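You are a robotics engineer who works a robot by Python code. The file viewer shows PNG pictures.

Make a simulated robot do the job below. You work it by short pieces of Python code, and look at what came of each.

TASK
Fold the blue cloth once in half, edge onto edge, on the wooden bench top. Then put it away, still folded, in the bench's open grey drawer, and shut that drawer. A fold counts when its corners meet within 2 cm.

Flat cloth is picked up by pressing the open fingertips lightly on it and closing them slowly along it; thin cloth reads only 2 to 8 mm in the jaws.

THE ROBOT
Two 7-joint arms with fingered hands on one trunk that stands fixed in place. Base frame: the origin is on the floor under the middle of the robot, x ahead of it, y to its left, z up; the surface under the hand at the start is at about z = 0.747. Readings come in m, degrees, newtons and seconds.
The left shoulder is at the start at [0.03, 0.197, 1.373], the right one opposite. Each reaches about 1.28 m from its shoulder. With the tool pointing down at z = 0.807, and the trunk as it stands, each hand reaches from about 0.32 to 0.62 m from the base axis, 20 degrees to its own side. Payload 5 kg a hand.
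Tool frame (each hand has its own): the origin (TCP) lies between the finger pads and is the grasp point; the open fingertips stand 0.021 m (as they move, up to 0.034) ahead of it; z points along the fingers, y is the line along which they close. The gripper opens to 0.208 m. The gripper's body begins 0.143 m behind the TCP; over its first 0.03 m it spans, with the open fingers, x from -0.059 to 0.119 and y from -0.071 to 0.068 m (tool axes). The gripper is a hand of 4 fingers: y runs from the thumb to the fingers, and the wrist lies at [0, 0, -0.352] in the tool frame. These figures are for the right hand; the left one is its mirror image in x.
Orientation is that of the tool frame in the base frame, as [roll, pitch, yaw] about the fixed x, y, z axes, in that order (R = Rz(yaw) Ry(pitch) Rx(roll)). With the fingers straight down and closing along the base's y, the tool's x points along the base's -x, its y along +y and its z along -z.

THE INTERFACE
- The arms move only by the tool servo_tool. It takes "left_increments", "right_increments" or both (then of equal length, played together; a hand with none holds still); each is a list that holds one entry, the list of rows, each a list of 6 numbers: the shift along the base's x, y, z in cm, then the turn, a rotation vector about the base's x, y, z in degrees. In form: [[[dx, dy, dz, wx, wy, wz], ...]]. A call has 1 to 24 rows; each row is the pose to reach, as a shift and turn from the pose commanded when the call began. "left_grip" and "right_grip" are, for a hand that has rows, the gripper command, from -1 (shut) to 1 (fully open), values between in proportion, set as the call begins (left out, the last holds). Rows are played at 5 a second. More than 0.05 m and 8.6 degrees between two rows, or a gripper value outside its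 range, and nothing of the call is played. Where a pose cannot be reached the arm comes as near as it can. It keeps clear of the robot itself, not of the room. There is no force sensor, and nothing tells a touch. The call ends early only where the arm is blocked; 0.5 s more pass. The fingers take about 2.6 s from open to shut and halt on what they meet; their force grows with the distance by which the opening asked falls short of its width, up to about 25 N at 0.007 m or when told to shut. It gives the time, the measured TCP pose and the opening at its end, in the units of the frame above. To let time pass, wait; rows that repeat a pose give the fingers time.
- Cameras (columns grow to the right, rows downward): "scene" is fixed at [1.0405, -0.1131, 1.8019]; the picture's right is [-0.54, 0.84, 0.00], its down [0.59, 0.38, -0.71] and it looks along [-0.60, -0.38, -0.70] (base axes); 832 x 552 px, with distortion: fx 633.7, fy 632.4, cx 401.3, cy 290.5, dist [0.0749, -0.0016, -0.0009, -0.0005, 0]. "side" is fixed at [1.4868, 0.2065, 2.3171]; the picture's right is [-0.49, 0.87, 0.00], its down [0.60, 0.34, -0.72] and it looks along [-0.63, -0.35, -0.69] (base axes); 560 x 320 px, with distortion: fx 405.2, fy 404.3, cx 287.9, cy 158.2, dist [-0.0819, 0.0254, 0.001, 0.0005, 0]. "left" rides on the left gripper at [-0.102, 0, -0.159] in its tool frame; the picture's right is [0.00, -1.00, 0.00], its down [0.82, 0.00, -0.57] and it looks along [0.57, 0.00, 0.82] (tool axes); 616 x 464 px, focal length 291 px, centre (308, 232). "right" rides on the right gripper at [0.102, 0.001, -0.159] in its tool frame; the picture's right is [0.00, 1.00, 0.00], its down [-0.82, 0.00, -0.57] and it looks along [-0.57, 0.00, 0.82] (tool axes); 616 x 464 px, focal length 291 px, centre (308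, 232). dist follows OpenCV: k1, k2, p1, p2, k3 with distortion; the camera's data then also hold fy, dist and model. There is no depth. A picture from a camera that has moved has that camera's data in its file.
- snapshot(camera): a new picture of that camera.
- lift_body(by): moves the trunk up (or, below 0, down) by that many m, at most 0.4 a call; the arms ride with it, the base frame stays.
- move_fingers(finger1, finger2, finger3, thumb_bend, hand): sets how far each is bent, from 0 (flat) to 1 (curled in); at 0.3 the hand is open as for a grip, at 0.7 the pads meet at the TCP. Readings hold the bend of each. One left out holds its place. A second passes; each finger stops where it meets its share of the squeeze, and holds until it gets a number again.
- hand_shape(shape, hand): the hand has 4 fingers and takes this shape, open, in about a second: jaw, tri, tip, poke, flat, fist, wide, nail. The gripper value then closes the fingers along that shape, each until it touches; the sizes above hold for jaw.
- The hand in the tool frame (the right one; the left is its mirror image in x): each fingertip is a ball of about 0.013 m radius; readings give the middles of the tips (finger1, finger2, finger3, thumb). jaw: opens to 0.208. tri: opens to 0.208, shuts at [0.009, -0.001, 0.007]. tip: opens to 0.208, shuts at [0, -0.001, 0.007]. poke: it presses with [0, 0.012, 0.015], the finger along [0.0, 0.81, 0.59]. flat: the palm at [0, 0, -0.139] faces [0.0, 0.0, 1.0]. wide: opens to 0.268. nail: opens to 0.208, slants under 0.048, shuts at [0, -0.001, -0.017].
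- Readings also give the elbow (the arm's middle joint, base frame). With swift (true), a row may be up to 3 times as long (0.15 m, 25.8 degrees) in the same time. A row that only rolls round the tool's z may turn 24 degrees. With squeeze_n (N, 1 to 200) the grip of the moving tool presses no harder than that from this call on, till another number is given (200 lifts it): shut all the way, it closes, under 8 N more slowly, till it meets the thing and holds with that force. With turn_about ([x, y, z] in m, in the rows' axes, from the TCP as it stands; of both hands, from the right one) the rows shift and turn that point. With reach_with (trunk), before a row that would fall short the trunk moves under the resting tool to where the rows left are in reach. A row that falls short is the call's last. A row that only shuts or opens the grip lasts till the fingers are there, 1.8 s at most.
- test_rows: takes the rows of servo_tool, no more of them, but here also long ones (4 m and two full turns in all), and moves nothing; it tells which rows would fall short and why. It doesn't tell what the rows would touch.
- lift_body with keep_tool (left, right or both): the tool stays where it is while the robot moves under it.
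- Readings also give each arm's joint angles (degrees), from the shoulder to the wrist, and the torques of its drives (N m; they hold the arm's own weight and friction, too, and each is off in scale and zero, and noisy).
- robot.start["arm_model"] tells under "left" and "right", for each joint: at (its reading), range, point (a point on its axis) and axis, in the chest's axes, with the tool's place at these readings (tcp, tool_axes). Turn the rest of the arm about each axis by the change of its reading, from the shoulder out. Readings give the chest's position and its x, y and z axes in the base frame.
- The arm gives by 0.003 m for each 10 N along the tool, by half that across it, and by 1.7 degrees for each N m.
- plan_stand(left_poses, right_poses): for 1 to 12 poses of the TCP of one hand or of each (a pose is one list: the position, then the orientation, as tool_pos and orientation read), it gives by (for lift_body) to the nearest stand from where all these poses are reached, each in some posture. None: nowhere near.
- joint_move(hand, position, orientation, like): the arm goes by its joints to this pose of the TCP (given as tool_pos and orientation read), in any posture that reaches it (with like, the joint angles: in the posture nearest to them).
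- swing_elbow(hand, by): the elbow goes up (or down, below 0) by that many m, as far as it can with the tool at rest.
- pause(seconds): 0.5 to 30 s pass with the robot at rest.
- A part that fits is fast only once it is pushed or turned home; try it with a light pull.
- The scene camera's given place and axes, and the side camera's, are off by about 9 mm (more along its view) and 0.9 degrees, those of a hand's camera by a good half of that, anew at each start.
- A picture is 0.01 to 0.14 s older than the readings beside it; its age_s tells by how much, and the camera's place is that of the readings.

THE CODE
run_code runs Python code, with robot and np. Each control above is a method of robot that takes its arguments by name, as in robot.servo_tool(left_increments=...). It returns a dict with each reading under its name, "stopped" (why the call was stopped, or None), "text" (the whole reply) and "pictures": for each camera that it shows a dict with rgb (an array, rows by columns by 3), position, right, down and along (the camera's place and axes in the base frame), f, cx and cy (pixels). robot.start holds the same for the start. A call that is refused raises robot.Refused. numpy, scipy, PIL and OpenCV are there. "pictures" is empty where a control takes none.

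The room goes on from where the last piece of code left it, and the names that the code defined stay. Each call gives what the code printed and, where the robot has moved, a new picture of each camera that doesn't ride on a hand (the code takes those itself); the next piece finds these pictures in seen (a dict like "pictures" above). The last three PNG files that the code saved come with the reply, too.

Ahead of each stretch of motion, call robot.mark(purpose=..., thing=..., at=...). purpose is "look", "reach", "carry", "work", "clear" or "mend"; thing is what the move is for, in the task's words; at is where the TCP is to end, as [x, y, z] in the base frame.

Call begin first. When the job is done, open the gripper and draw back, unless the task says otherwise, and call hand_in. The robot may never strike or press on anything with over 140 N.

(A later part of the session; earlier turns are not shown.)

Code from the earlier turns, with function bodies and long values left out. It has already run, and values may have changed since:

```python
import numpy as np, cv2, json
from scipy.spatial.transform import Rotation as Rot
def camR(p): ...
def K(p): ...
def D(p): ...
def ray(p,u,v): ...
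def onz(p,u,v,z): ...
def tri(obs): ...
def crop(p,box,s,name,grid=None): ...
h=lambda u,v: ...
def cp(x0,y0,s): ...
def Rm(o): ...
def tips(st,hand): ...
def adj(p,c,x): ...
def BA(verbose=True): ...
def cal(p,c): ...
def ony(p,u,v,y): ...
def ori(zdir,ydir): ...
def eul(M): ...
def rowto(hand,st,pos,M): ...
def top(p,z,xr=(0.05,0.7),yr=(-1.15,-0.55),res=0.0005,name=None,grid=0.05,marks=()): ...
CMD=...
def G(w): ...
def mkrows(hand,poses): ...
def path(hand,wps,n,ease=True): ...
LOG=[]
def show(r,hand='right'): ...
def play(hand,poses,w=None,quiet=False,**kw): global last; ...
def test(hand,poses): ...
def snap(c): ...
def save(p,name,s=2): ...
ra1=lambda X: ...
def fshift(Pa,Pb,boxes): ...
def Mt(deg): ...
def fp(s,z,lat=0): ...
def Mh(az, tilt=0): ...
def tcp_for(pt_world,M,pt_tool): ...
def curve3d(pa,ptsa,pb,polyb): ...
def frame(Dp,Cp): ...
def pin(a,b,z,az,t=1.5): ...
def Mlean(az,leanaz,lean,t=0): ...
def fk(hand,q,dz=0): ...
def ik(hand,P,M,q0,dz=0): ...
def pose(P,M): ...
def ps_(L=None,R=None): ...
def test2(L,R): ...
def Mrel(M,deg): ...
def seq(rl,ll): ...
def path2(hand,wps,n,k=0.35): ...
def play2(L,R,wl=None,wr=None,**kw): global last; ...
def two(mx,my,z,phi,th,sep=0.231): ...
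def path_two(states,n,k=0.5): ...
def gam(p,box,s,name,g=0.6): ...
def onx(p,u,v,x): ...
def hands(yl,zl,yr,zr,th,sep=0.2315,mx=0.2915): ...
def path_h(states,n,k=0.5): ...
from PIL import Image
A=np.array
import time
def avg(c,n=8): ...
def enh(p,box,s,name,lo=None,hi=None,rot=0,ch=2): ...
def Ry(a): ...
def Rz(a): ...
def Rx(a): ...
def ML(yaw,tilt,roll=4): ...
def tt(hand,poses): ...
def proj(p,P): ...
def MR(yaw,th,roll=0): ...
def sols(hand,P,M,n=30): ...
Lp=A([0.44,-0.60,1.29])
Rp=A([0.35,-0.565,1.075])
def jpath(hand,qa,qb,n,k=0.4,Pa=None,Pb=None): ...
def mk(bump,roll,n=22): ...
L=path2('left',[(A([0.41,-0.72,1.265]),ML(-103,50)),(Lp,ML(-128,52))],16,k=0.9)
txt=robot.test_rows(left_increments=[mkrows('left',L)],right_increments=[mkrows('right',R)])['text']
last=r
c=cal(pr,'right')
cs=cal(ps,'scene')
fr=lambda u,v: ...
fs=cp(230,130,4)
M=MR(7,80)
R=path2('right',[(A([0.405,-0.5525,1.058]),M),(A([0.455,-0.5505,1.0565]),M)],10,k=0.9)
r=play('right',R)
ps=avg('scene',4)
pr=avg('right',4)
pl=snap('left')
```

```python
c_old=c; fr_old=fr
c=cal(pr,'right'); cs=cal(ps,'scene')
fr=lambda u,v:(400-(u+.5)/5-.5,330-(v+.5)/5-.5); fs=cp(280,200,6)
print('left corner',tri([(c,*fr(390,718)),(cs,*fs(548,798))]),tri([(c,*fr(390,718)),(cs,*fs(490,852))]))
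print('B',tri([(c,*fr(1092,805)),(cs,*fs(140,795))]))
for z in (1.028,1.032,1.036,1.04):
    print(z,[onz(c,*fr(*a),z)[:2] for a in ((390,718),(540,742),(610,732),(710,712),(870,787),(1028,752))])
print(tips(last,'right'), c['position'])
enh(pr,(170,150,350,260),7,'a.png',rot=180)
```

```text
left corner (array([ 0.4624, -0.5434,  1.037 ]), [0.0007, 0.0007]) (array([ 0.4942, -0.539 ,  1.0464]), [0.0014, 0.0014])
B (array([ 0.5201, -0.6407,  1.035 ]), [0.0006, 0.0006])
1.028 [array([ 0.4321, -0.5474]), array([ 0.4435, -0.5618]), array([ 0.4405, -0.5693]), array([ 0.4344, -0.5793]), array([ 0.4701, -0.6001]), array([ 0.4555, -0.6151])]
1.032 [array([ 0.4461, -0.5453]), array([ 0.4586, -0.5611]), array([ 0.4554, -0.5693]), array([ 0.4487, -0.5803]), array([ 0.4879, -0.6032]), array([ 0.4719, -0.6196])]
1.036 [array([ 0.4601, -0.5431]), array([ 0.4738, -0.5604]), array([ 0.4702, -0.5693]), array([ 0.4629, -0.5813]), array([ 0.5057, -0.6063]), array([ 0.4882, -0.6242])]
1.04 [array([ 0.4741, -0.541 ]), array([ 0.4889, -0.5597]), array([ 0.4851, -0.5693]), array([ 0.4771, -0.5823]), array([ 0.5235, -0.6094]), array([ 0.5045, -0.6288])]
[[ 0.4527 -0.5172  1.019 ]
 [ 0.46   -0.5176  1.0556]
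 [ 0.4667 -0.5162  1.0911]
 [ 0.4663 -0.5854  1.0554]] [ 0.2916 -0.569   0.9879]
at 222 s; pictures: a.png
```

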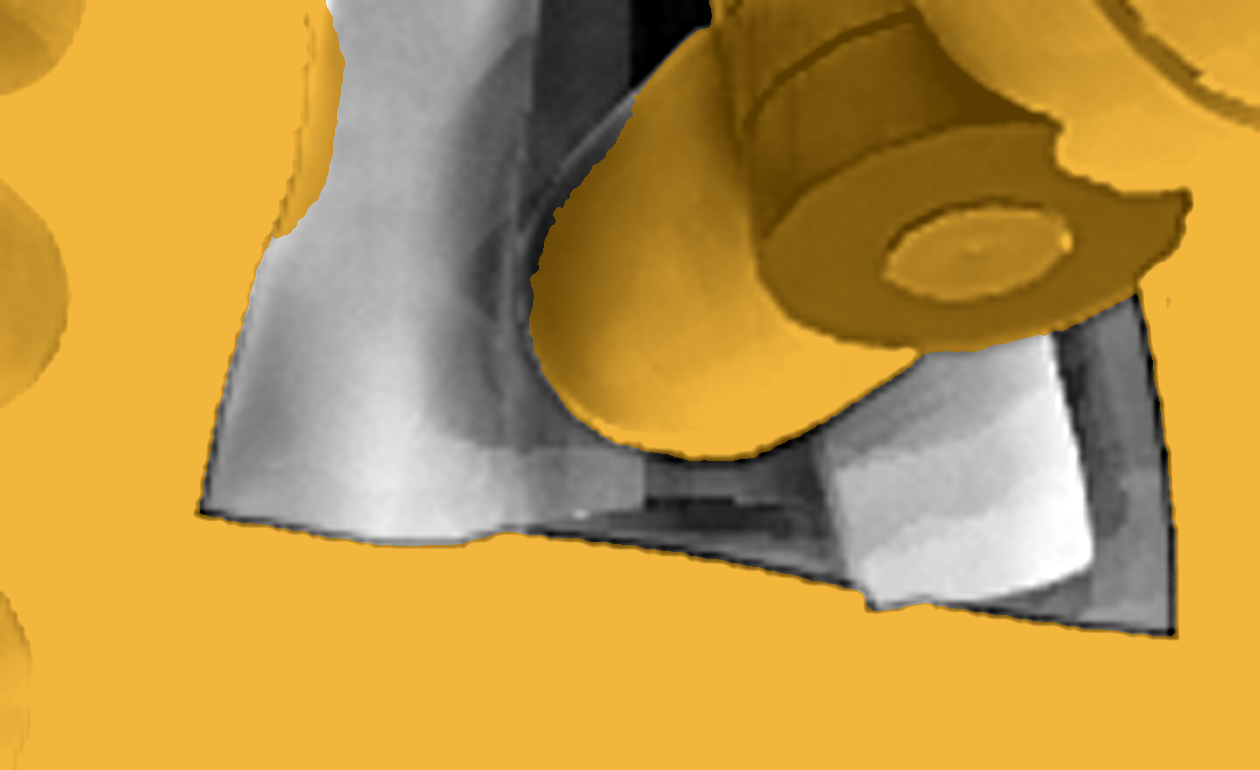

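```python
R=path2('right',[(A([0.472,-0.5495,1.0585]),M)],3,k=0.5)
robot.mark(purpose='mend',thing='blue cloth',at=[0.472,-0.5495,1.0585])
r=play('right',R)
time.sleep(1.0)
ps=avg('scene',4); pr=avg('right',4)
Image.fromarray((255*(pr['rgb']/255.)**0.55).astype('uint8')).crop((170,120,400,330)).rotate(180).resize((1150,1050),Image.BICUBIC).save('a.png')
gam(ps,(280,200,430,370),6,'b.png',0.65)
enh(pr,(170,150,350,260),7,'c.png',rot=180)
```

```text
t 223.3 stopped None pos [0.4723, -0.5479, 1.0583] cmd [ 0.472  -0.5495  1.0585] ori [178.6, 79.8, -174.7] w 0.0398
  tips [[0.0367, 0.0334, 0.0078], [-0.0006, 0.0323, 0.0085], [-0.0368, 0.0331, 0.0089], [-0.0004, -0.0357, 0.0066]] bend [0.62, 0.62, 0.62, 0.62] tipz [1.0209 1.0575 1.0931 1.0574]
  q [96.7, 55.8, 19.9, 121.7, -90.1, -61.9, -106.3] tau [-2.42, -39.4, 11.94, 6.01, -1.08, -4.8, 0.15] elbow [-0.0068, -0.6704, 1.5373] chest [0.0037, -0.0046, 1.461]
at 224 s; pictures: scene, side, a.png, b.png, c.png
```

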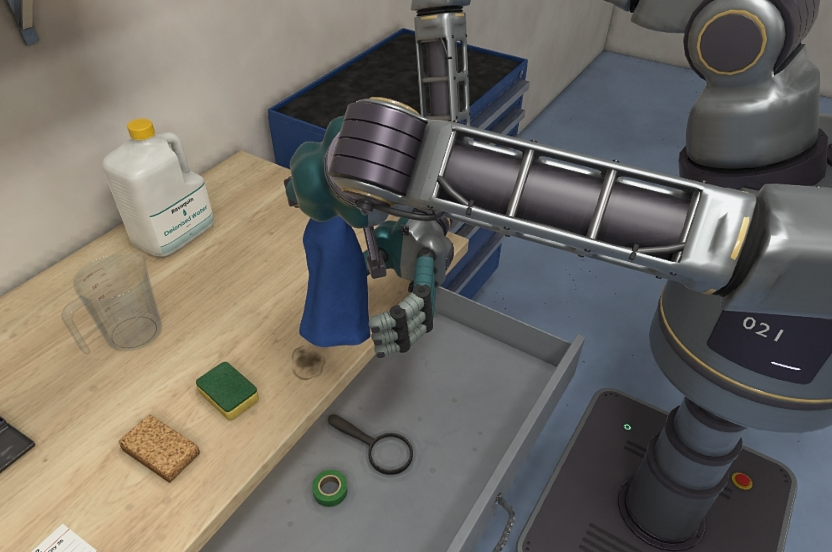

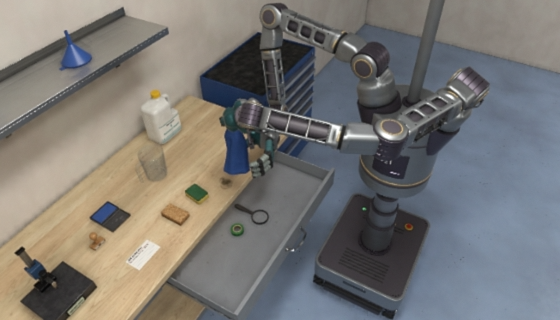

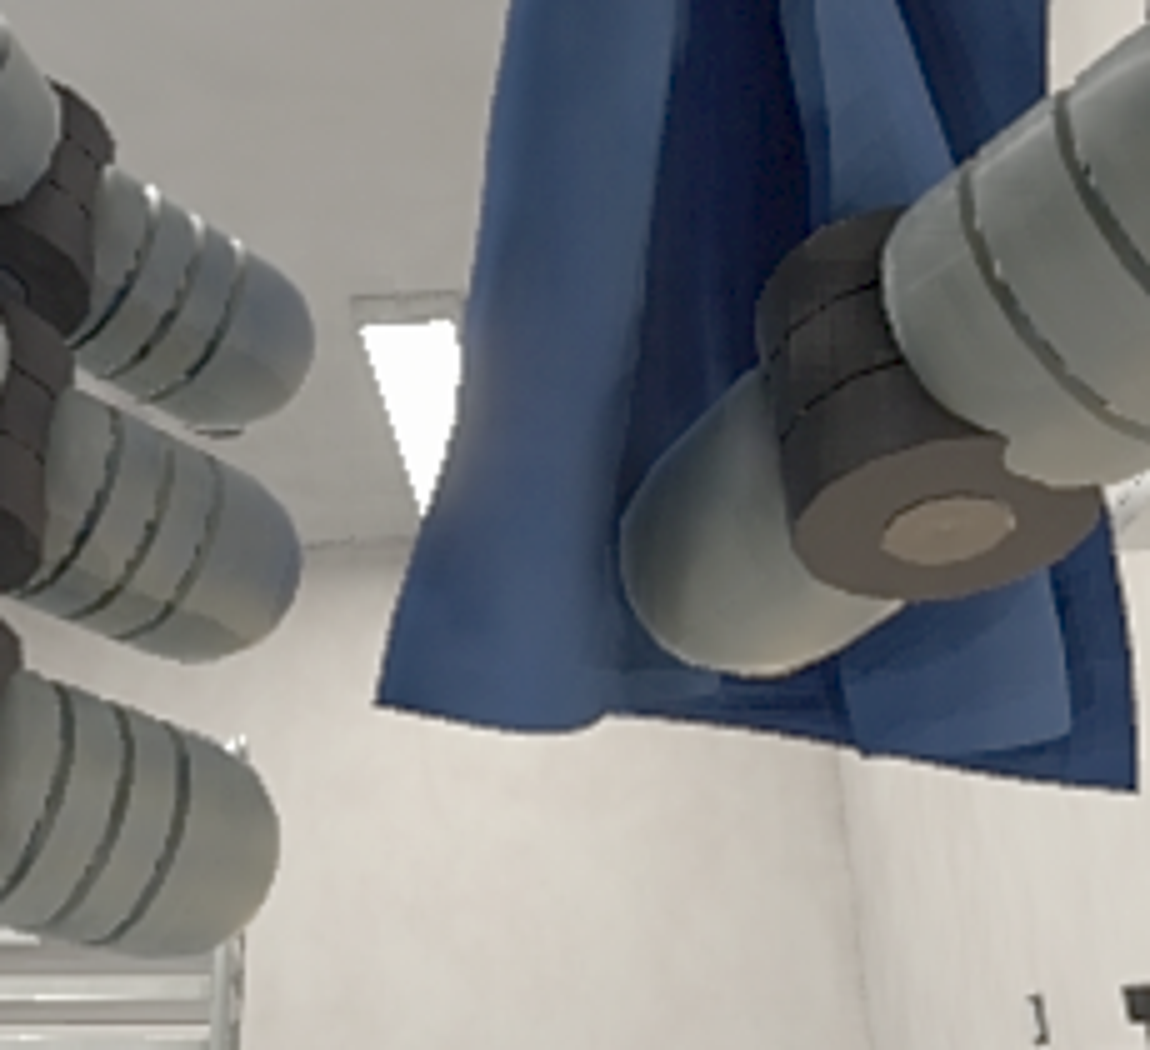

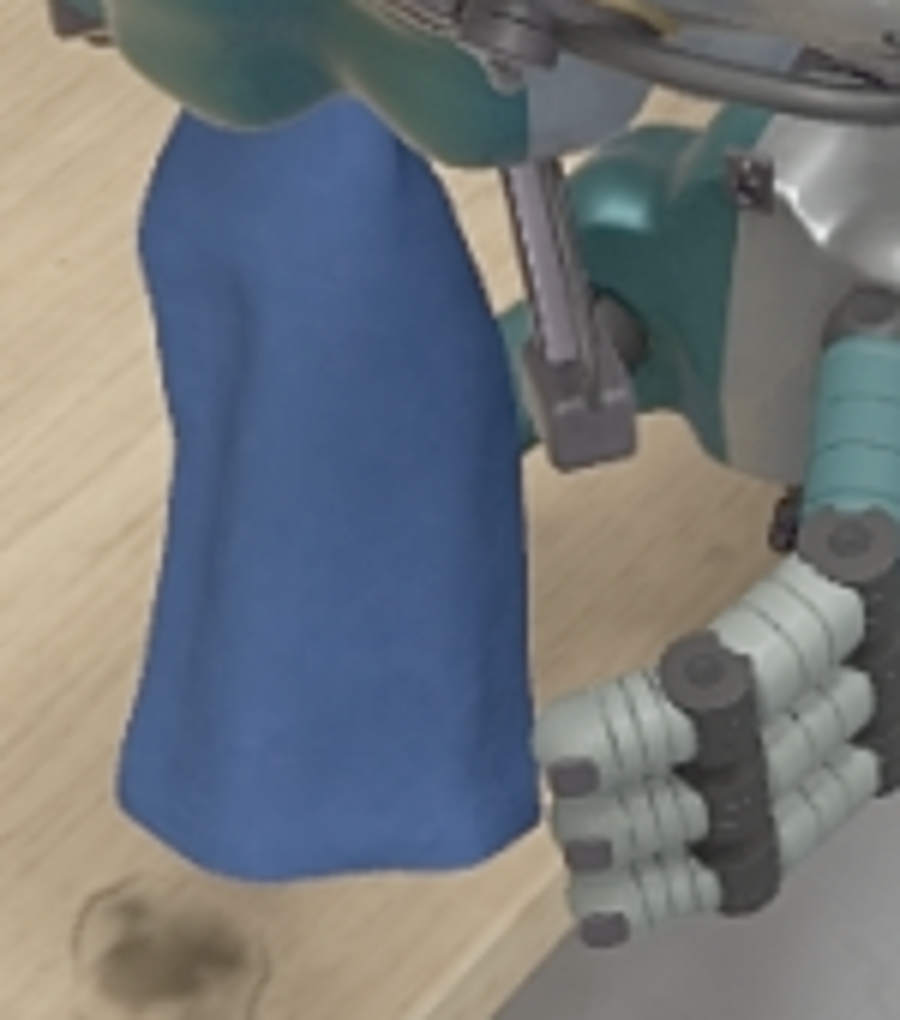

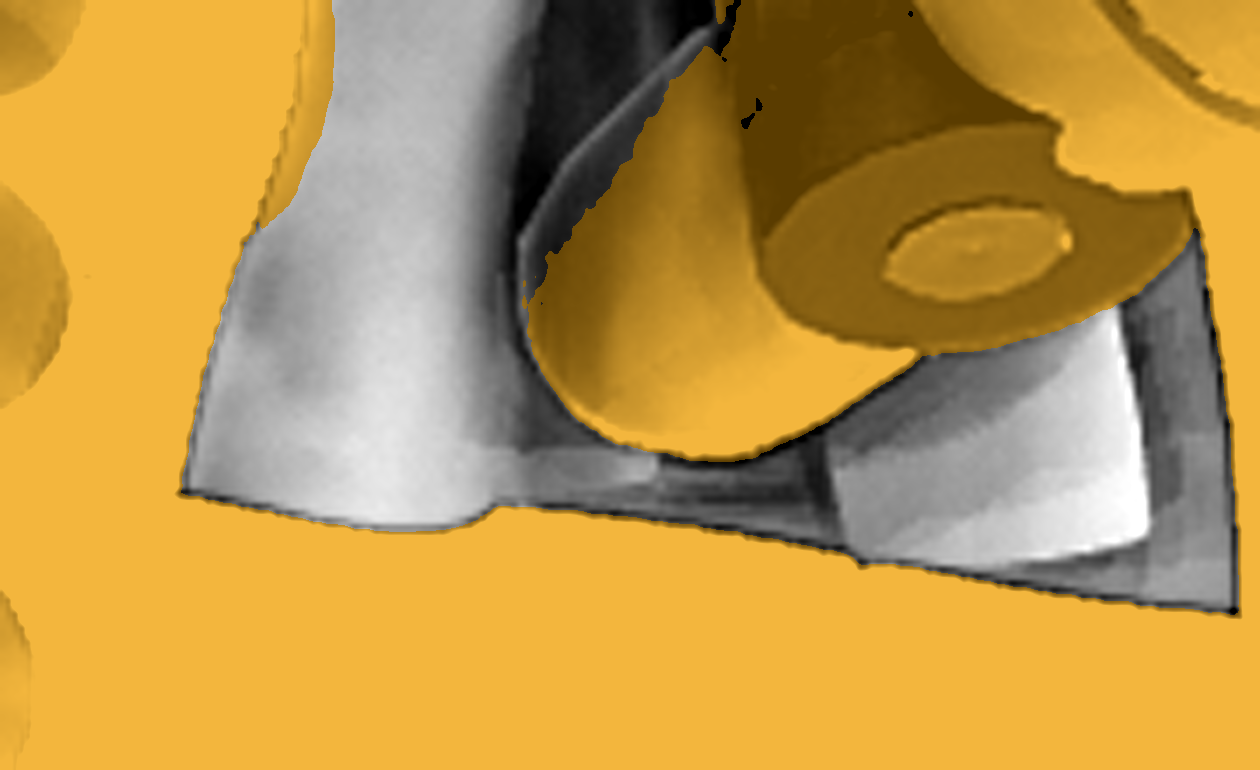

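```python
c=cal(pr,'right'); cs=cal(ps,'scene')
print('left corner',tri([(c,*fr(376,704)),(cs,*fs(540,820))]),tri([(c,*fr(376,704)),(cs,*fs(478,868))]))
print('B',tri([(c,*fr(1137,792)),(cs,*fs(120,800))]))
for z in (1.03,1.034,1.038):
    print(z,[onz(c,*fr(*a),z)[:2] for a in ((376,704),(540,735),(605,712),(720,695),(862,755),(1070,738))])
print(tips(last,'right'), c['position'])
```

```text
left corner (array([ 0.4723, -0.5394,  1.04  ]), [0.0002, 0.0002]) (array([ 0.5032, -0.5357,  1.05  ]), [0.0019, 0.0019])
B (array([ 0.5274, -0.6409,  1.0388]), [0.0, 0.0])
1.03 [array([ 0.439 , -0.5448]), array([ 0.4519, -0.5592]), array([ 0.4445, -0.5658]), array([ 0.4403, -0.5764]), array([ 0.4645, -0.5924]), array([ 0.4604, -0.6125])]
1.034 [array([ 0.4525, -0.5425]), array([ 0.4668, -0.5585]), array([ 0.4586, -0.5658]), array([ 0.454 , -0.5774]), array([ 0.4807, -0.5952]), array([ 0.4761, -0.6174])]
1.038 [array([ 0.466 , -0.5403]), array([ 0.4817, -0.5577]), array([ 0.4727, -0.5657]), array([ 0.4676, -0.5785]), array([ 0.4969, -0.5979]), array([ 0.4919, -0.6222])]
[[ 0.4696 -0.5144  1.0209]
 [ 0.477  -0.5148  1.0575]
 [ 0.4836 -0.5134  1.0931]
 [ 0.483  -0.5826  1.0574]] [ 0.3099 -0.5664  0.9917]
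at 224 s; pictures: none, as the robot has not moved
```

```python
R=path2('right',[(A([0.476,-0.555,1.060]),M)],3,k=0.3); R=R+[R[-1]]*3
robot.mark(purpose='mend',thing='blue cloth',at=[0.476,-0.555,1.060])
r=play('right',R,w=0.0)
ps=avg('scene',3); pr=avg('right',3)
Image.fromarray((255*(pr['rgb']/255.)**0.55).astype('uint8')).crop((170,120,400,360)).rotate(180).resize((1150,1200),Image.BICUBIC).save('a.png')
gam(ps,(280,200,430,370),6,'b.png',0.65)
```

```text
t 225.3 stopped None pos [0.4774, -0.5548, 1.0586] cmd [ 0.476 -0.555  1.06 ] ori [178.3, 79.9, -174.8] w 0.0
  tips [[0.037, 0.0115, 0.0091], [-0.0001, 0.0167, 0.0101], [-0.037, 0.0096, 0.0088], [0.0002, -0.0158, 0.0061]] bend [0.7, 0.68, 0.71, 0.7] tipz [1.0206 1.057  1.0935 1.0573]
  q [96.3, 55.6, 20.0, 121.0, -90.1, -61.8, -105.3] tau [-2.28, -39.66, 12.2, 5.75, -1.17, -4.91, 0.11] elbow [-0.0023, -0.6729, 1.5411] chest [0.0039, -0.0047, 1.461]
at 225 s; pictures: scene, side, a.png, b.png
```

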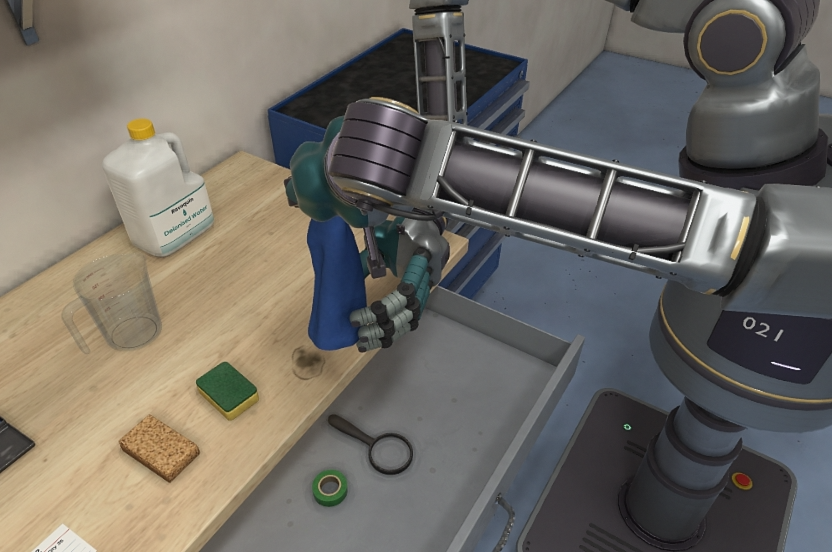

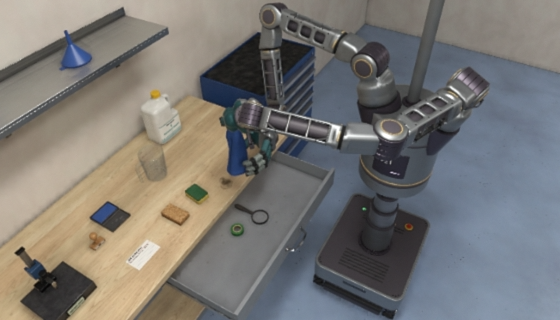

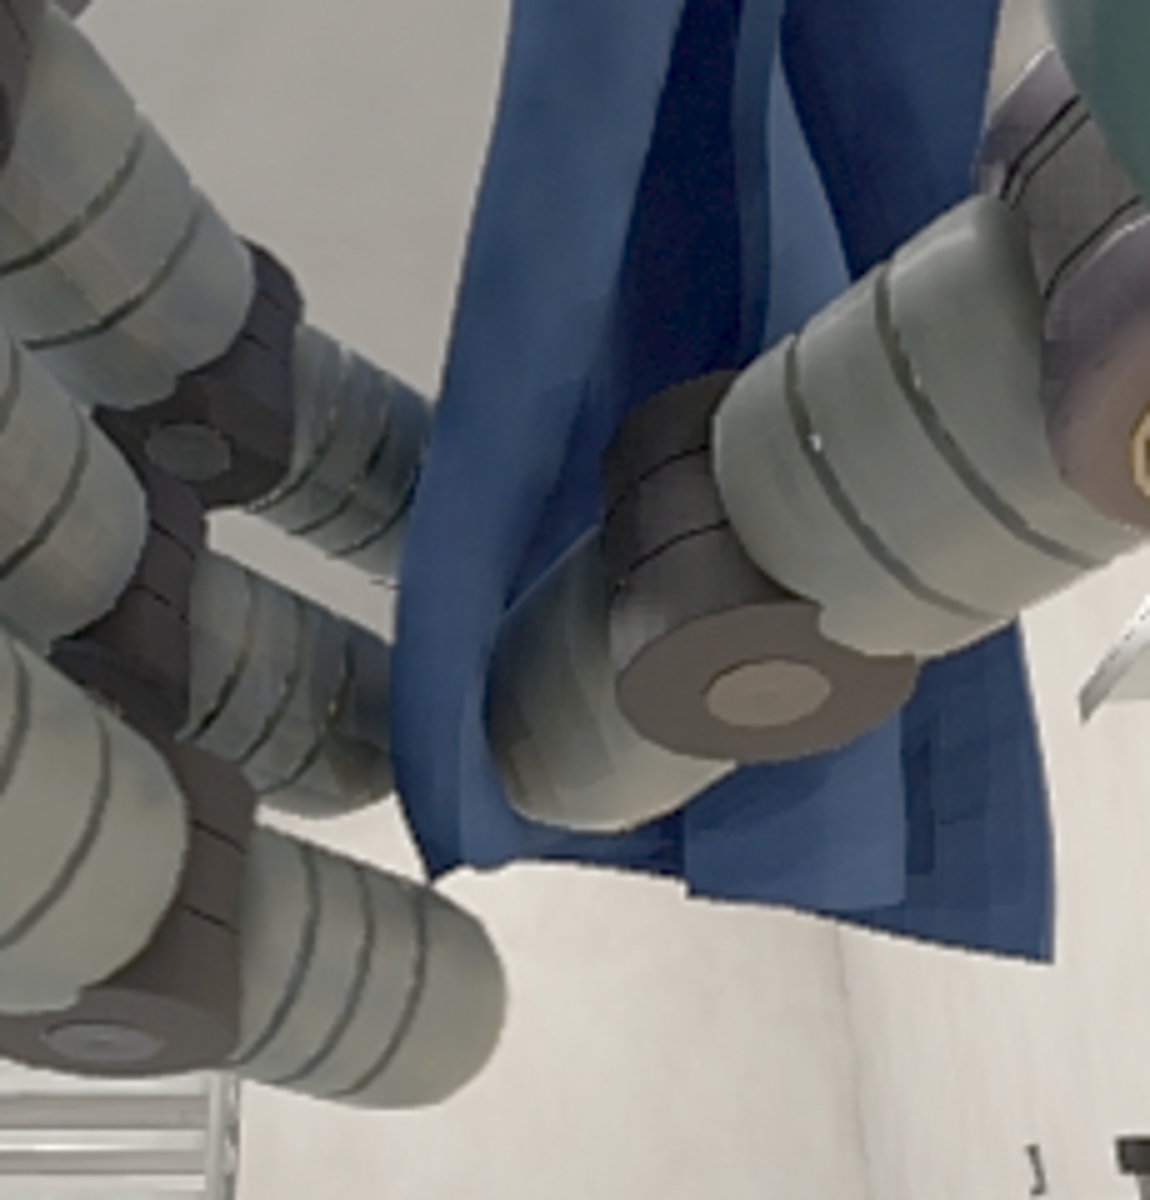

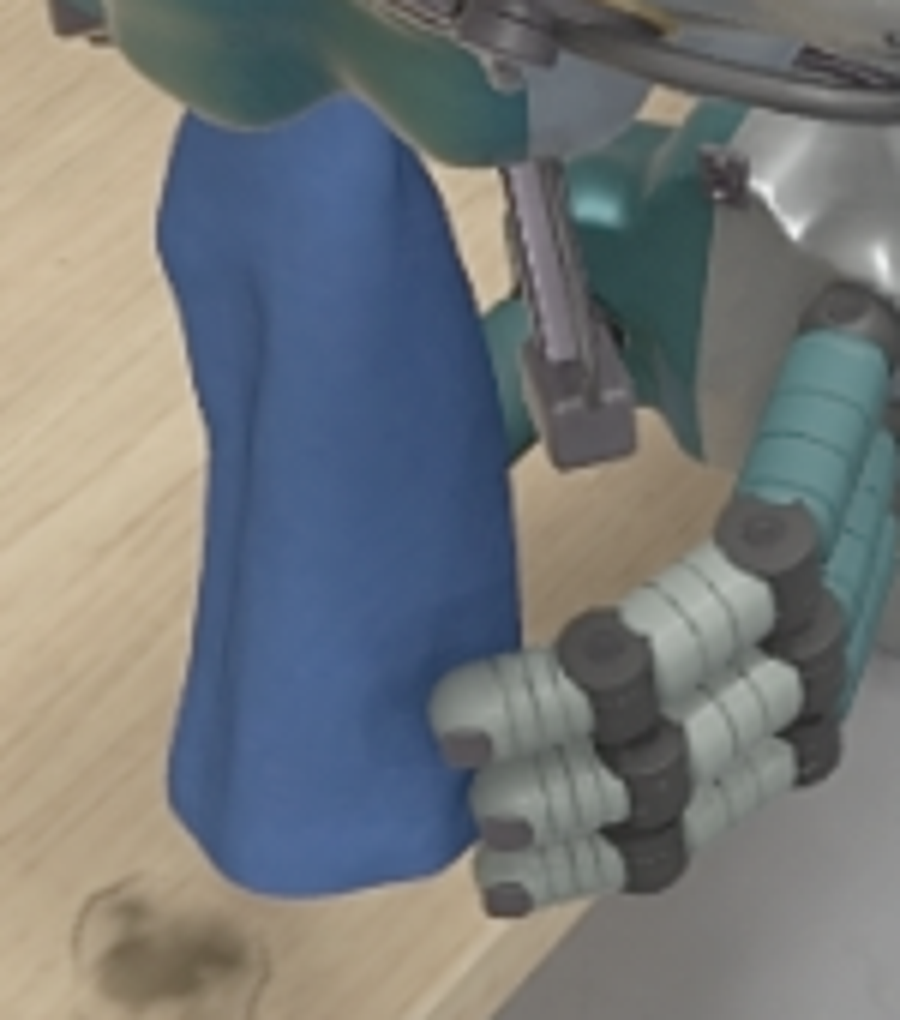

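```python
qR=A(last['right_joint angles']); qL=A(last['left_joint angles'])
RE=(A([0.175,-0.415,0.965]),Mh(90,12)); LE=(A([0.392,-0.405,0.905]),Mh(-90,2))
qRe,e1=ik('right',*RE,A([87.9,46.4,24.1,143.8,-126.2,24.2,-34.6]),0.09); qLe,e2=ik('left',*LE,A([-44.4,87.9,11.1,84.5,-49.6,35.2,4.1]),0.09)
print(np.round(qRe),e1,np.round(qLe),e2)
n=24
Rj=jpath('right',qR,qRe,n,k=0.5,Pa=CMD['right'],Pb=RE); Lj=jpath('left',qL,qLe,n,k=0.5,Pa=CMD['left'],Pb=LE)
for (p,Mr),(pl_,Ml) in list(zip(Rj,Lj))[2::3]:
    print('R',np.round(p,2),'z',np.round(Mr[:,2],2),'-x',np.round(-Mr[:,0],2),'| L',np.round(pl_,2),'z',np.round(Ml[:,2],2),'x',np.round(Ml[:,0],2),'d',np.round(pl_-p,2))
print(tt('right',Rj),tt('left',Lj))
```

```text
[  80.   31.   15.  145. -104.   11.  -54.] 0.007816583030988797 [-43.  82.  13.  88. -49.  34.   3.] 0.000191639313565001
R [ 0.47 -0.52  1.04] z [ 0.94  0.19 -0.27] -x [ 0.28 -0.02  0.96] | L [ 0.41 -0.61  1.25] z [-0.51 -0.53 -0.68] x [-0.27 -0.65  0.71] d [-0.06 -0.08  0.21]
R [ 0.45 -0.48  1.02] z [ 0.87  0.28 -0.41] -x [ 0.44 -0.05  0.9 ] | L [ 0.38 -0.61  1.19] z [-0.47 -0.45 -0.76] x [-0.1  -0.82  0.56] d [-0.08 -0.13  0.18]
R [ 0.42 -0.44  0.99] z [ 0.75  0.36 -0.56] -x [ 0.62 -0.06  0.79] | L [ 0.35 -0.6   1.12] z [-0.41 -0.37 -0.84] x [ 0.14 -0.93  0.34] d [-0.07 -0.15  0.13]
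R [ 0.37 -0.41  0.97] z [ 0.59  0.4  -0.7 ] -x [ 0.78 -0.04  0.63] | L [ 0.33 -0.57  1.05] z [-0.32 -0.28 -0.91] x [ 0.42 -0.9   0.13] d [-0.04 -0.16  0.08]
R [ 0.31 -0.4   0.96] z [ 0.41  0.39 -0.83] -x [ 0.9  -0.02  0.44] | L [ 0.33 -0.53  0.99] z [-0.23 -0.19 -0.95] x [ 0.68 -0.73 -0.02] d [ 0.02 -0.13  0.04]
R [ 0.26 -0.39  0.95] z [ 0.24  0.34 -0.91] -x [0.97 0.   0.25] | L [ 0.35 -0.48  0.95] z [-0.14 -0.12 -0.98] x [ 0.88 -0.47 -0.06] d [ 0.09 -0.08 -0.01]
R [ 0.21 -0.4   0.96] z [ 0.09  0.27 -0.96] -x [0.99 0.01 0.1 ] | L [ 0.37 -0.44  0.92] z [-0.06 -0.07 -1.  ] x [ 0.98 -0.2  -0.04] d [ 0.16 -0.03 -0.04]
R [ 0.18 -0.42  0.96] z [-0.    0.21 -0.98] -x [ 1. -0. -0.] | L [ 0.39 -0.4   0.9 ] z [ 0.   -0.03 -1.  ] x [ 1. -0. -0.] d [ 0.22  0.01 -0.06]
every row is in reach every row is in reach
at 229 s; pictures: scene, side
```

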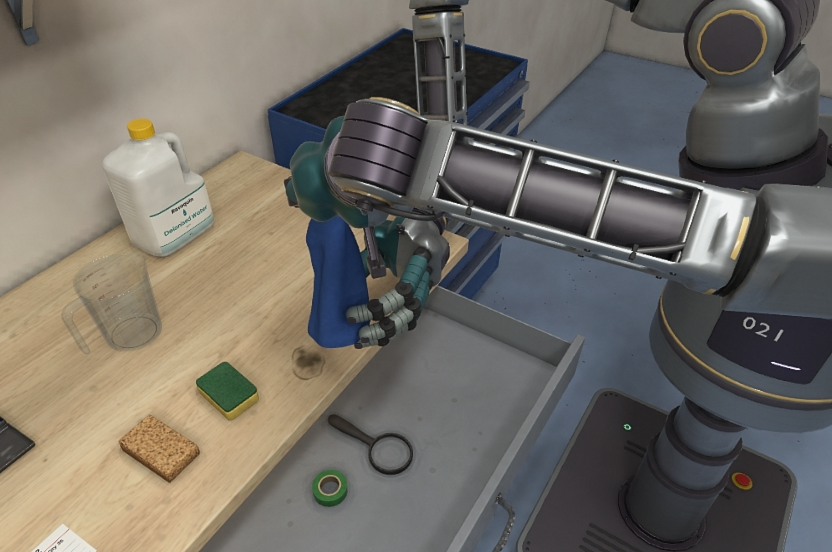

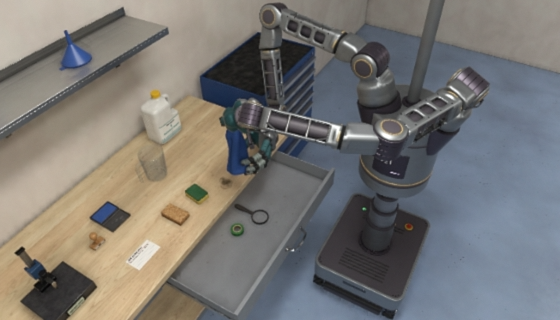

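```python
def handpts(hand,p,M,w=0.0):
    sx=1 if hand=='right' else -1
    P=[]
    for x in (-0.037,0,0.037):
        P+=[([x,0.013+w/2,0.008],0.013),([x,0.045+w/2,-0.018],0.016),([x,0.075+w/2,-0.065],0.018),([x,0.05,-0.11],0.018)]
    P+=[([0,-0.015-w/2,0.006],0.014),([0,-0.048-w/2,-0.018],0.017),([0,-0.075-w/2,-0.065],0.019),([0,-0.055,-0.11],0.02)]
    P+=[([0,0,-0.18],0.07),([0,0,-0.25],0.05),([0,0,-0.352],0.06),([sx*0.102,0,-0.162],0.018),([sx*0.075,0,-0.19],0.012)]
    return np.array([p+M@A(a) for a,_ in P]),np.array([r for _,r in P])
def clear(l,r):
    a,ra=handpts('left',*l); b,rb=handpts('right',*r)
    return (np.linalg.norm(a[:,None]-b[None],axis=2)-ra[:,None]-rb[None]).min()
def mkL(Rj,lead=0.85,rad=0.228):
    n=len(Rj); d0=CMD['left'][0]-CMD['right'][0]; d1=LE[0]-RE[0]
    e0=np.arctan2(d0[2],d0[0]); e1=np.arctan2(d1[2],d1[0])
    Lo=jpath('left',qL,qLe,int(round(n*lead)),k=0.4,Pa=CMD['left'],Pb=LE); Lo=Lo+[Lo[-1]]*(n-len(Lo))
    t=np.arange(1,n+1)/n; s=0.5*t+0.5*(3*t*t-2*t**3)
    out=[]
    for (p,Mr),(pl_,Ml),u in zip(Rj,Lo,s):
        e=e0+(e1-e0)*u; y=d0[1]+(d1[1]-d0[1])*u
        rr=np.linalg.norm(d0)+(np.linalg.norm(d1)-np.linalg.norm(d0))*min(1,u*3)
        rh=np.sqrt(rr*rr-y*y)
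        out.append((p+A([rh*np.cos(e),y,rh*np.sin(e)]),Ml))
    return out
L=mkL(Rj,0.9)
print([round(float(clear(l,r_)),3) for l,r_ in zip(L,Rj)])
print([round(float(np.linalg.norm(l[0]-r_[0])),3) for l,r_ in zip(L,Rj)])
print(np.round([l[0] for l in L[1::3]],2).tolist())
print(max(np.degrees(Rot.from_matrix(L[i+1][1]@L[i][1].T).magnitude()) for i in range(23)), max(np.linalg.norm(L[i+1][0]-L[i][0]) for i in range(23)))
test2(L,Rj)
pr=snap('right'); Image.fromarray((255*(pr['rgb']/255.)**0.55).astype('uint8')).crop((170,120,400,360)).rotate(180).resize((920,960),Image.BICUBIC).save('a.png')
```

```text
[0.137, 0.139, 0.139, 0.138, 0.137, 0.136, 0.136, 0.135, 0.134, 0.133, 0.132, 0.131, 0.13, 0.129, 0.127, 0.125, 0.124, 0.123, 0.102, 0.082, 0.067, 0.055, 0.049, 0.044]
[0.236, 0.235, 0.234, 0.233, 0.231, 0.23, 0.228, 0.227, 0.225, 0.225, 0.225, 0.225, 0.225, 0.225, 0.225, 0.225, 0.225, 0.225, 0.225, 0.225, 0.225, 0.225, 0.225, 0.225]
[[0.46, -0.58, 1.28], [0.5, -0.53, 1.25], [0.53, -0.48, 1.2], [0.54, -0.44, 1.14], [0.53, -0.41, 1.07], [0.49, -0.4, 1.0], [0.45, -0.4, 0.95], [0.4, -0.4, 0.91]]
7.604984210832157 0.026164066285798863
every row is in reach
left fingertips at the last pose, as now bent (base frame): [[0.353, -0.413, 0.9], [0.39, -0.429, 0.894], [0.427, -0.412, 0.9], [0.39, -0.395, 0.902]]
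right fingertips at the last pose, as now bent (base frame): [[0.138, -0.414, 0.96], [0.175, -0.394, 0.959], [0.212, -0.415, 0.959], [0.175, -0.425, 0.957]]
at 232 s; pictures: scene, side, a.png
```

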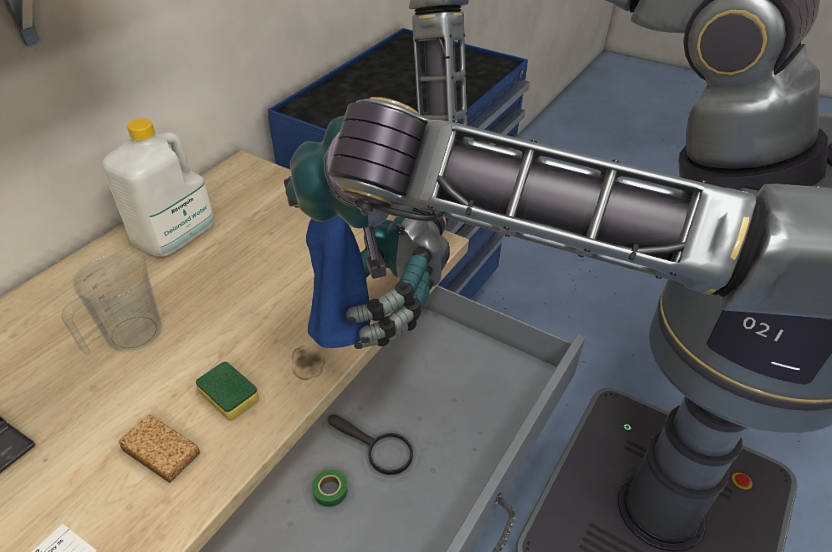

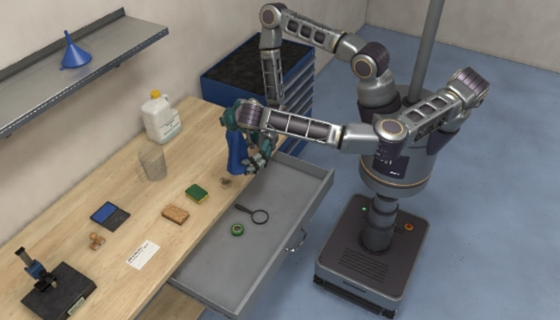

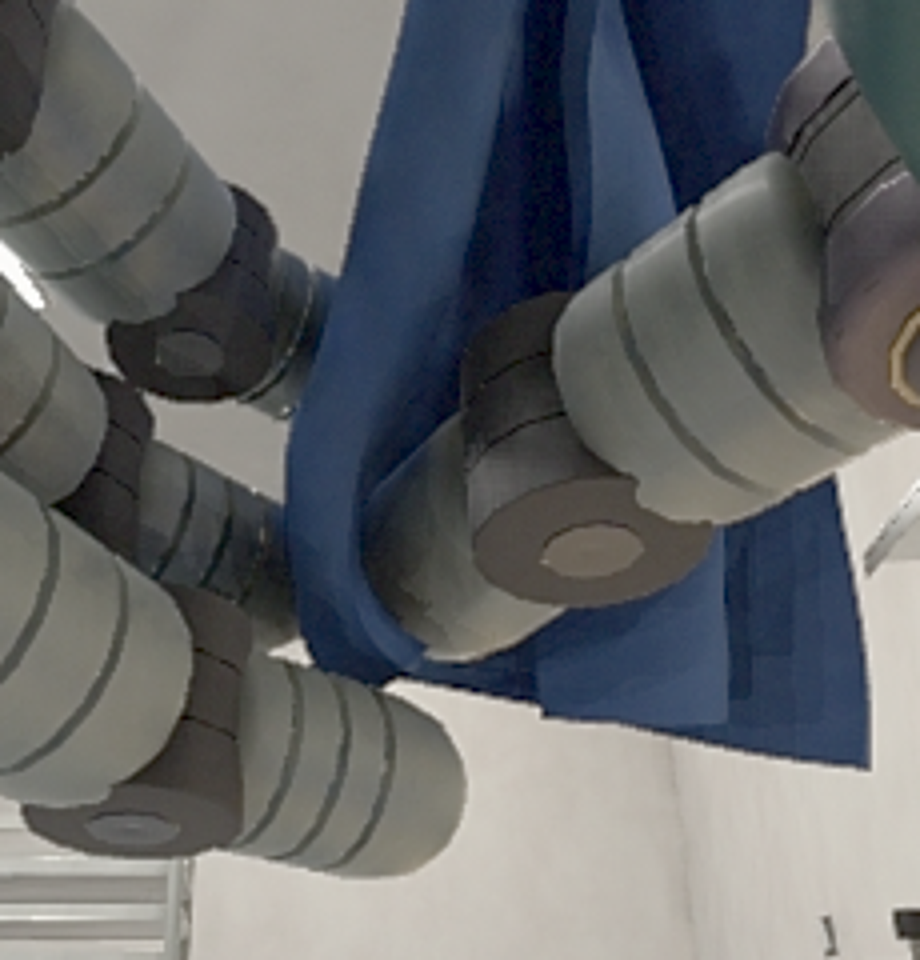

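```python
robot.mark(purpose='mend',thing='blue cloth',at=list(RE[0]))
r=play2(L,Rj)
time.sleep(1.5)
ps=avg('scene',3); pr=avg('right',3); pl=snap('left')
gam(pr,(170,40,450,400),3,'a.png',0.55)
gam(ps,(400,250,600,460),5,'b.png',0.6)
gam(pl,(150,0,480,330),3,'c.png',0.55)
```

```text
t 237.0 stopped None pos [0.3871, -0.4045, 0.9056] cmd [ 0.392 -0.405  0.905] ori [178.0, 0.0, -0.3] w 0.0002
  tips [[-0.0368, 0.006, 0.0054], [-0.0001, 0.0241, 0.0117], [0.0371, 0.0069, 0.0053], [-0.0004, -0.0089, 0.0033]] bend [0.72, 0.65, 0.72, 0.71] tipz [0.9004 0.8947 0.9005 0.902 ]
  q [-37.4, 83.2, 20.2, 89.7, -61.2, 38.8, 10.5] tau [-6.18, -43.28, 10.19, -10.49, -0.61, 0.26, 0.48] elbow [0.4016, -0.0833, 1.5817] chest [0.004, -0.0051, 1.4615]
t 237.0 stopped None pos [0.1748, -0.4146, 0.9643] cmd [ 0.175 -0.415  0.965] ori [167.8, -0.1, -179.9] w 0.0
  tips [[0.0368, 0.0001, 0.0052], [-0.0009, 0.0201, 0.011], [-0.0373, 0.0005, 0.0057], [0.0003, -0.0103, 0.006]] bend [0.74, 0.67, 0.73, 0.7] tipz [0.9593 0.9578 0.9588 0.9563]
  q [48.3, 31.2, -19.3, 145.9, -64.6, -7.2, -89.7] tau [-3.1, -31.69, -0.65, 6.39, -0.05, 0.98, 0.04] elbow [0.2076, -0.5365, 1.7525] chest [0.004, -0.0051, 1.4615]
at 238 s; pictures: scene, side, a.png, b.png, c.png
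```

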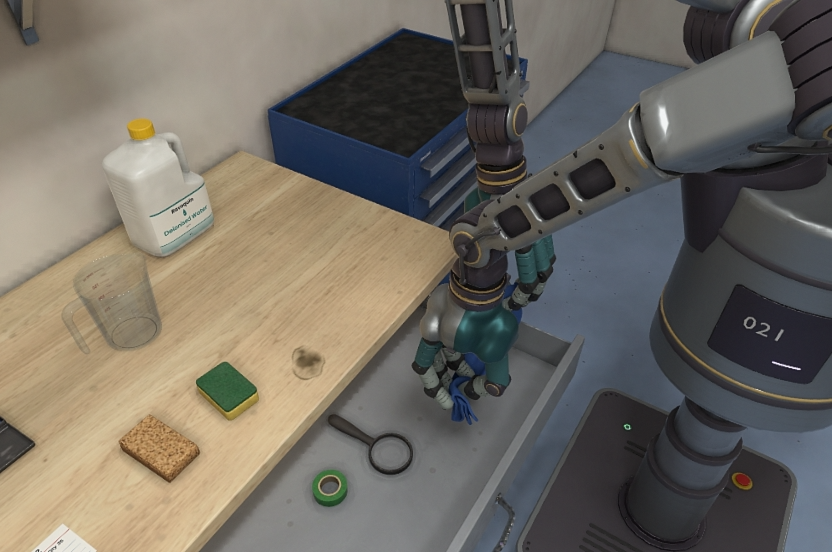

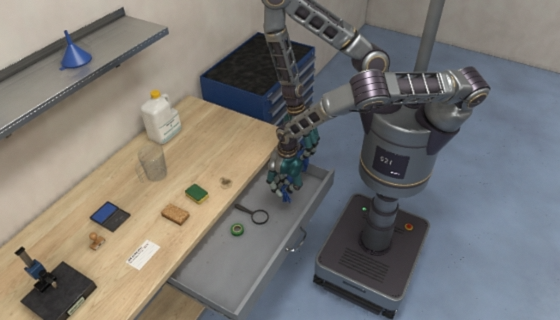

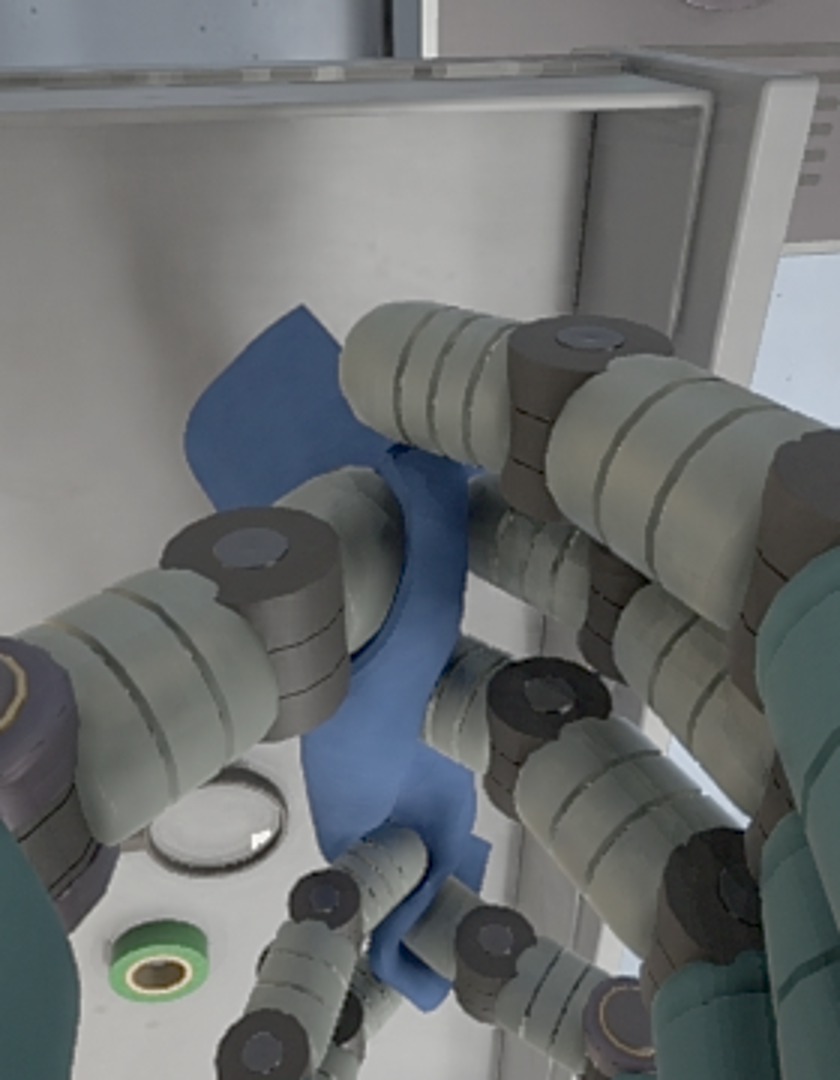

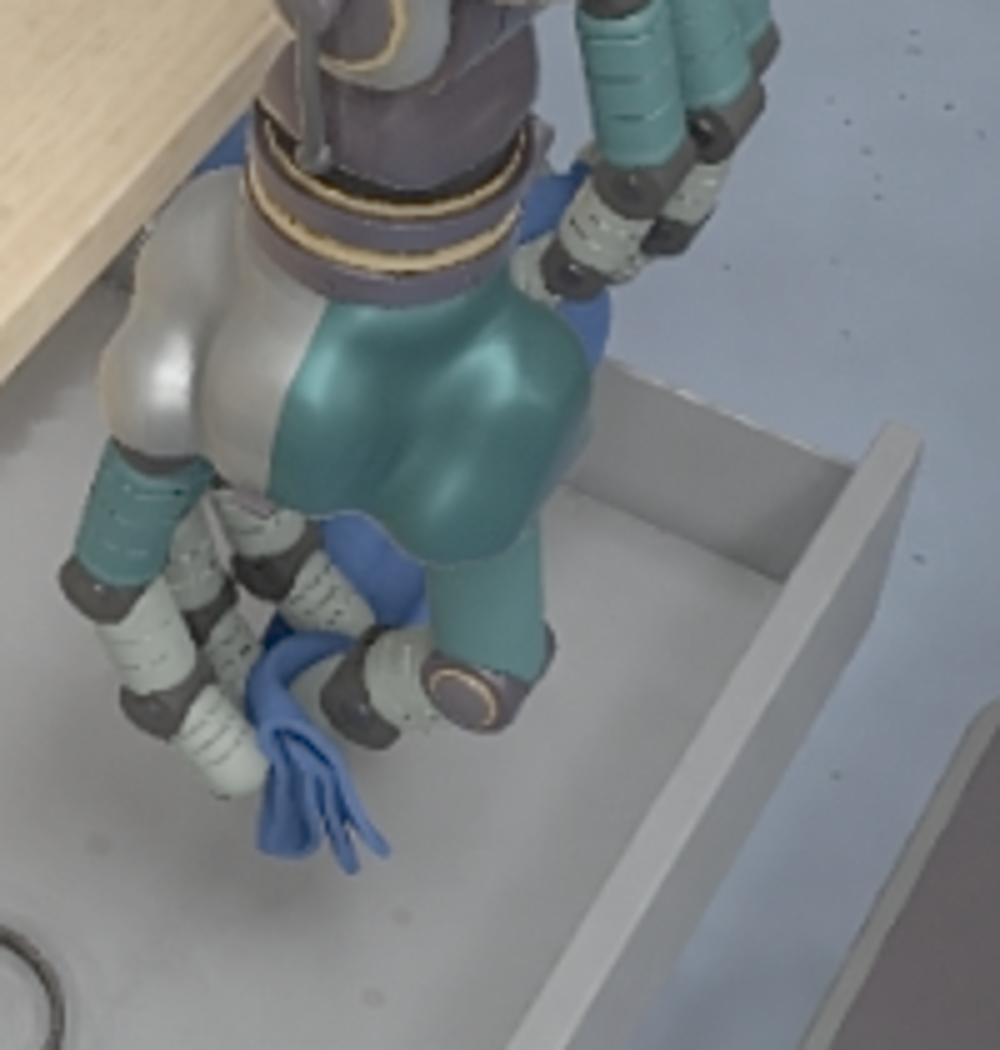

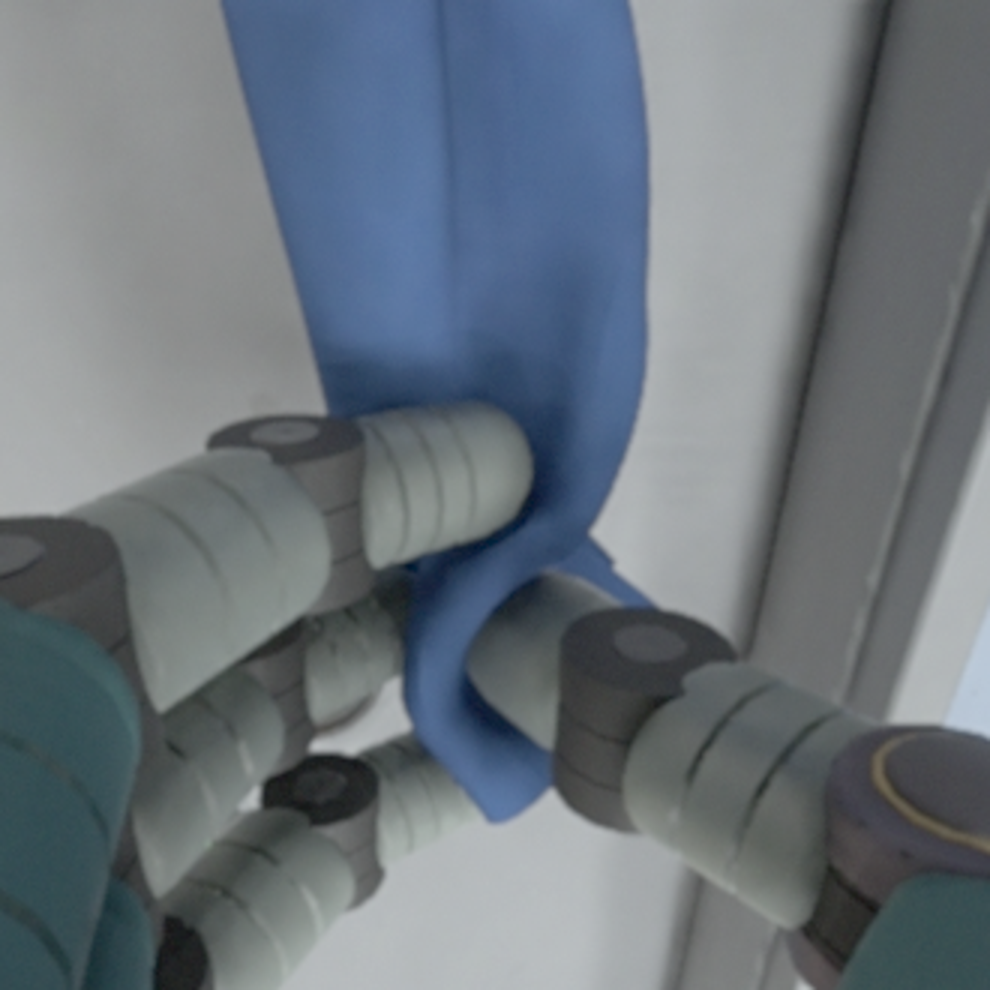

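```python
c=cal(pr,'right'); f=cp(170,40,3)
print(c['position'])
for z in (0.90,0.87,0.85,0.83,0.81):
    print(z,[np.round(onz(c,*f(*a),z)[:2],3).tolist() for a in ((303,305),(185,435),(218,510),(345,350),(480,470))])
pr=avg('right',8); enh(pr,(215,125,345,225),9,'a.png')
pd_=avg('side',6); gam(pd_,(260,135,330,210),13,'b.png',0.55)
save(pl,'c.png',2)
```

```text
[ 0.0788 -0.4439  1.1125]
0.9 [[0.144, -0.428], [0.176, -0.461], [0.198, -0.456], [0.156, -0.419], [0.194, -0.382]]
0.87 [[0.154, -0.426], [0.189, -0.464], [0.215, -0.457], [0.167, -0.415], [0.21, -0.373]]
0.85 [[0.16, -0.425], [0.198, -0.465], [0.227, -0.458], [0.175, -0.413], [0.221, -0.368]]
0.83 [[0.166, -0.423], [0.208, -0.467], [0.238, -0.46], [0.182, -0.411], [0.232, -0.362]]
0.81 [[0.172, -0.422], [0.217, -0.468], [0.249, -0.461], [0.189, -0.408], [0.243, -0.356]]
at 238 s; pictures: a.png, b.png, c.png
```

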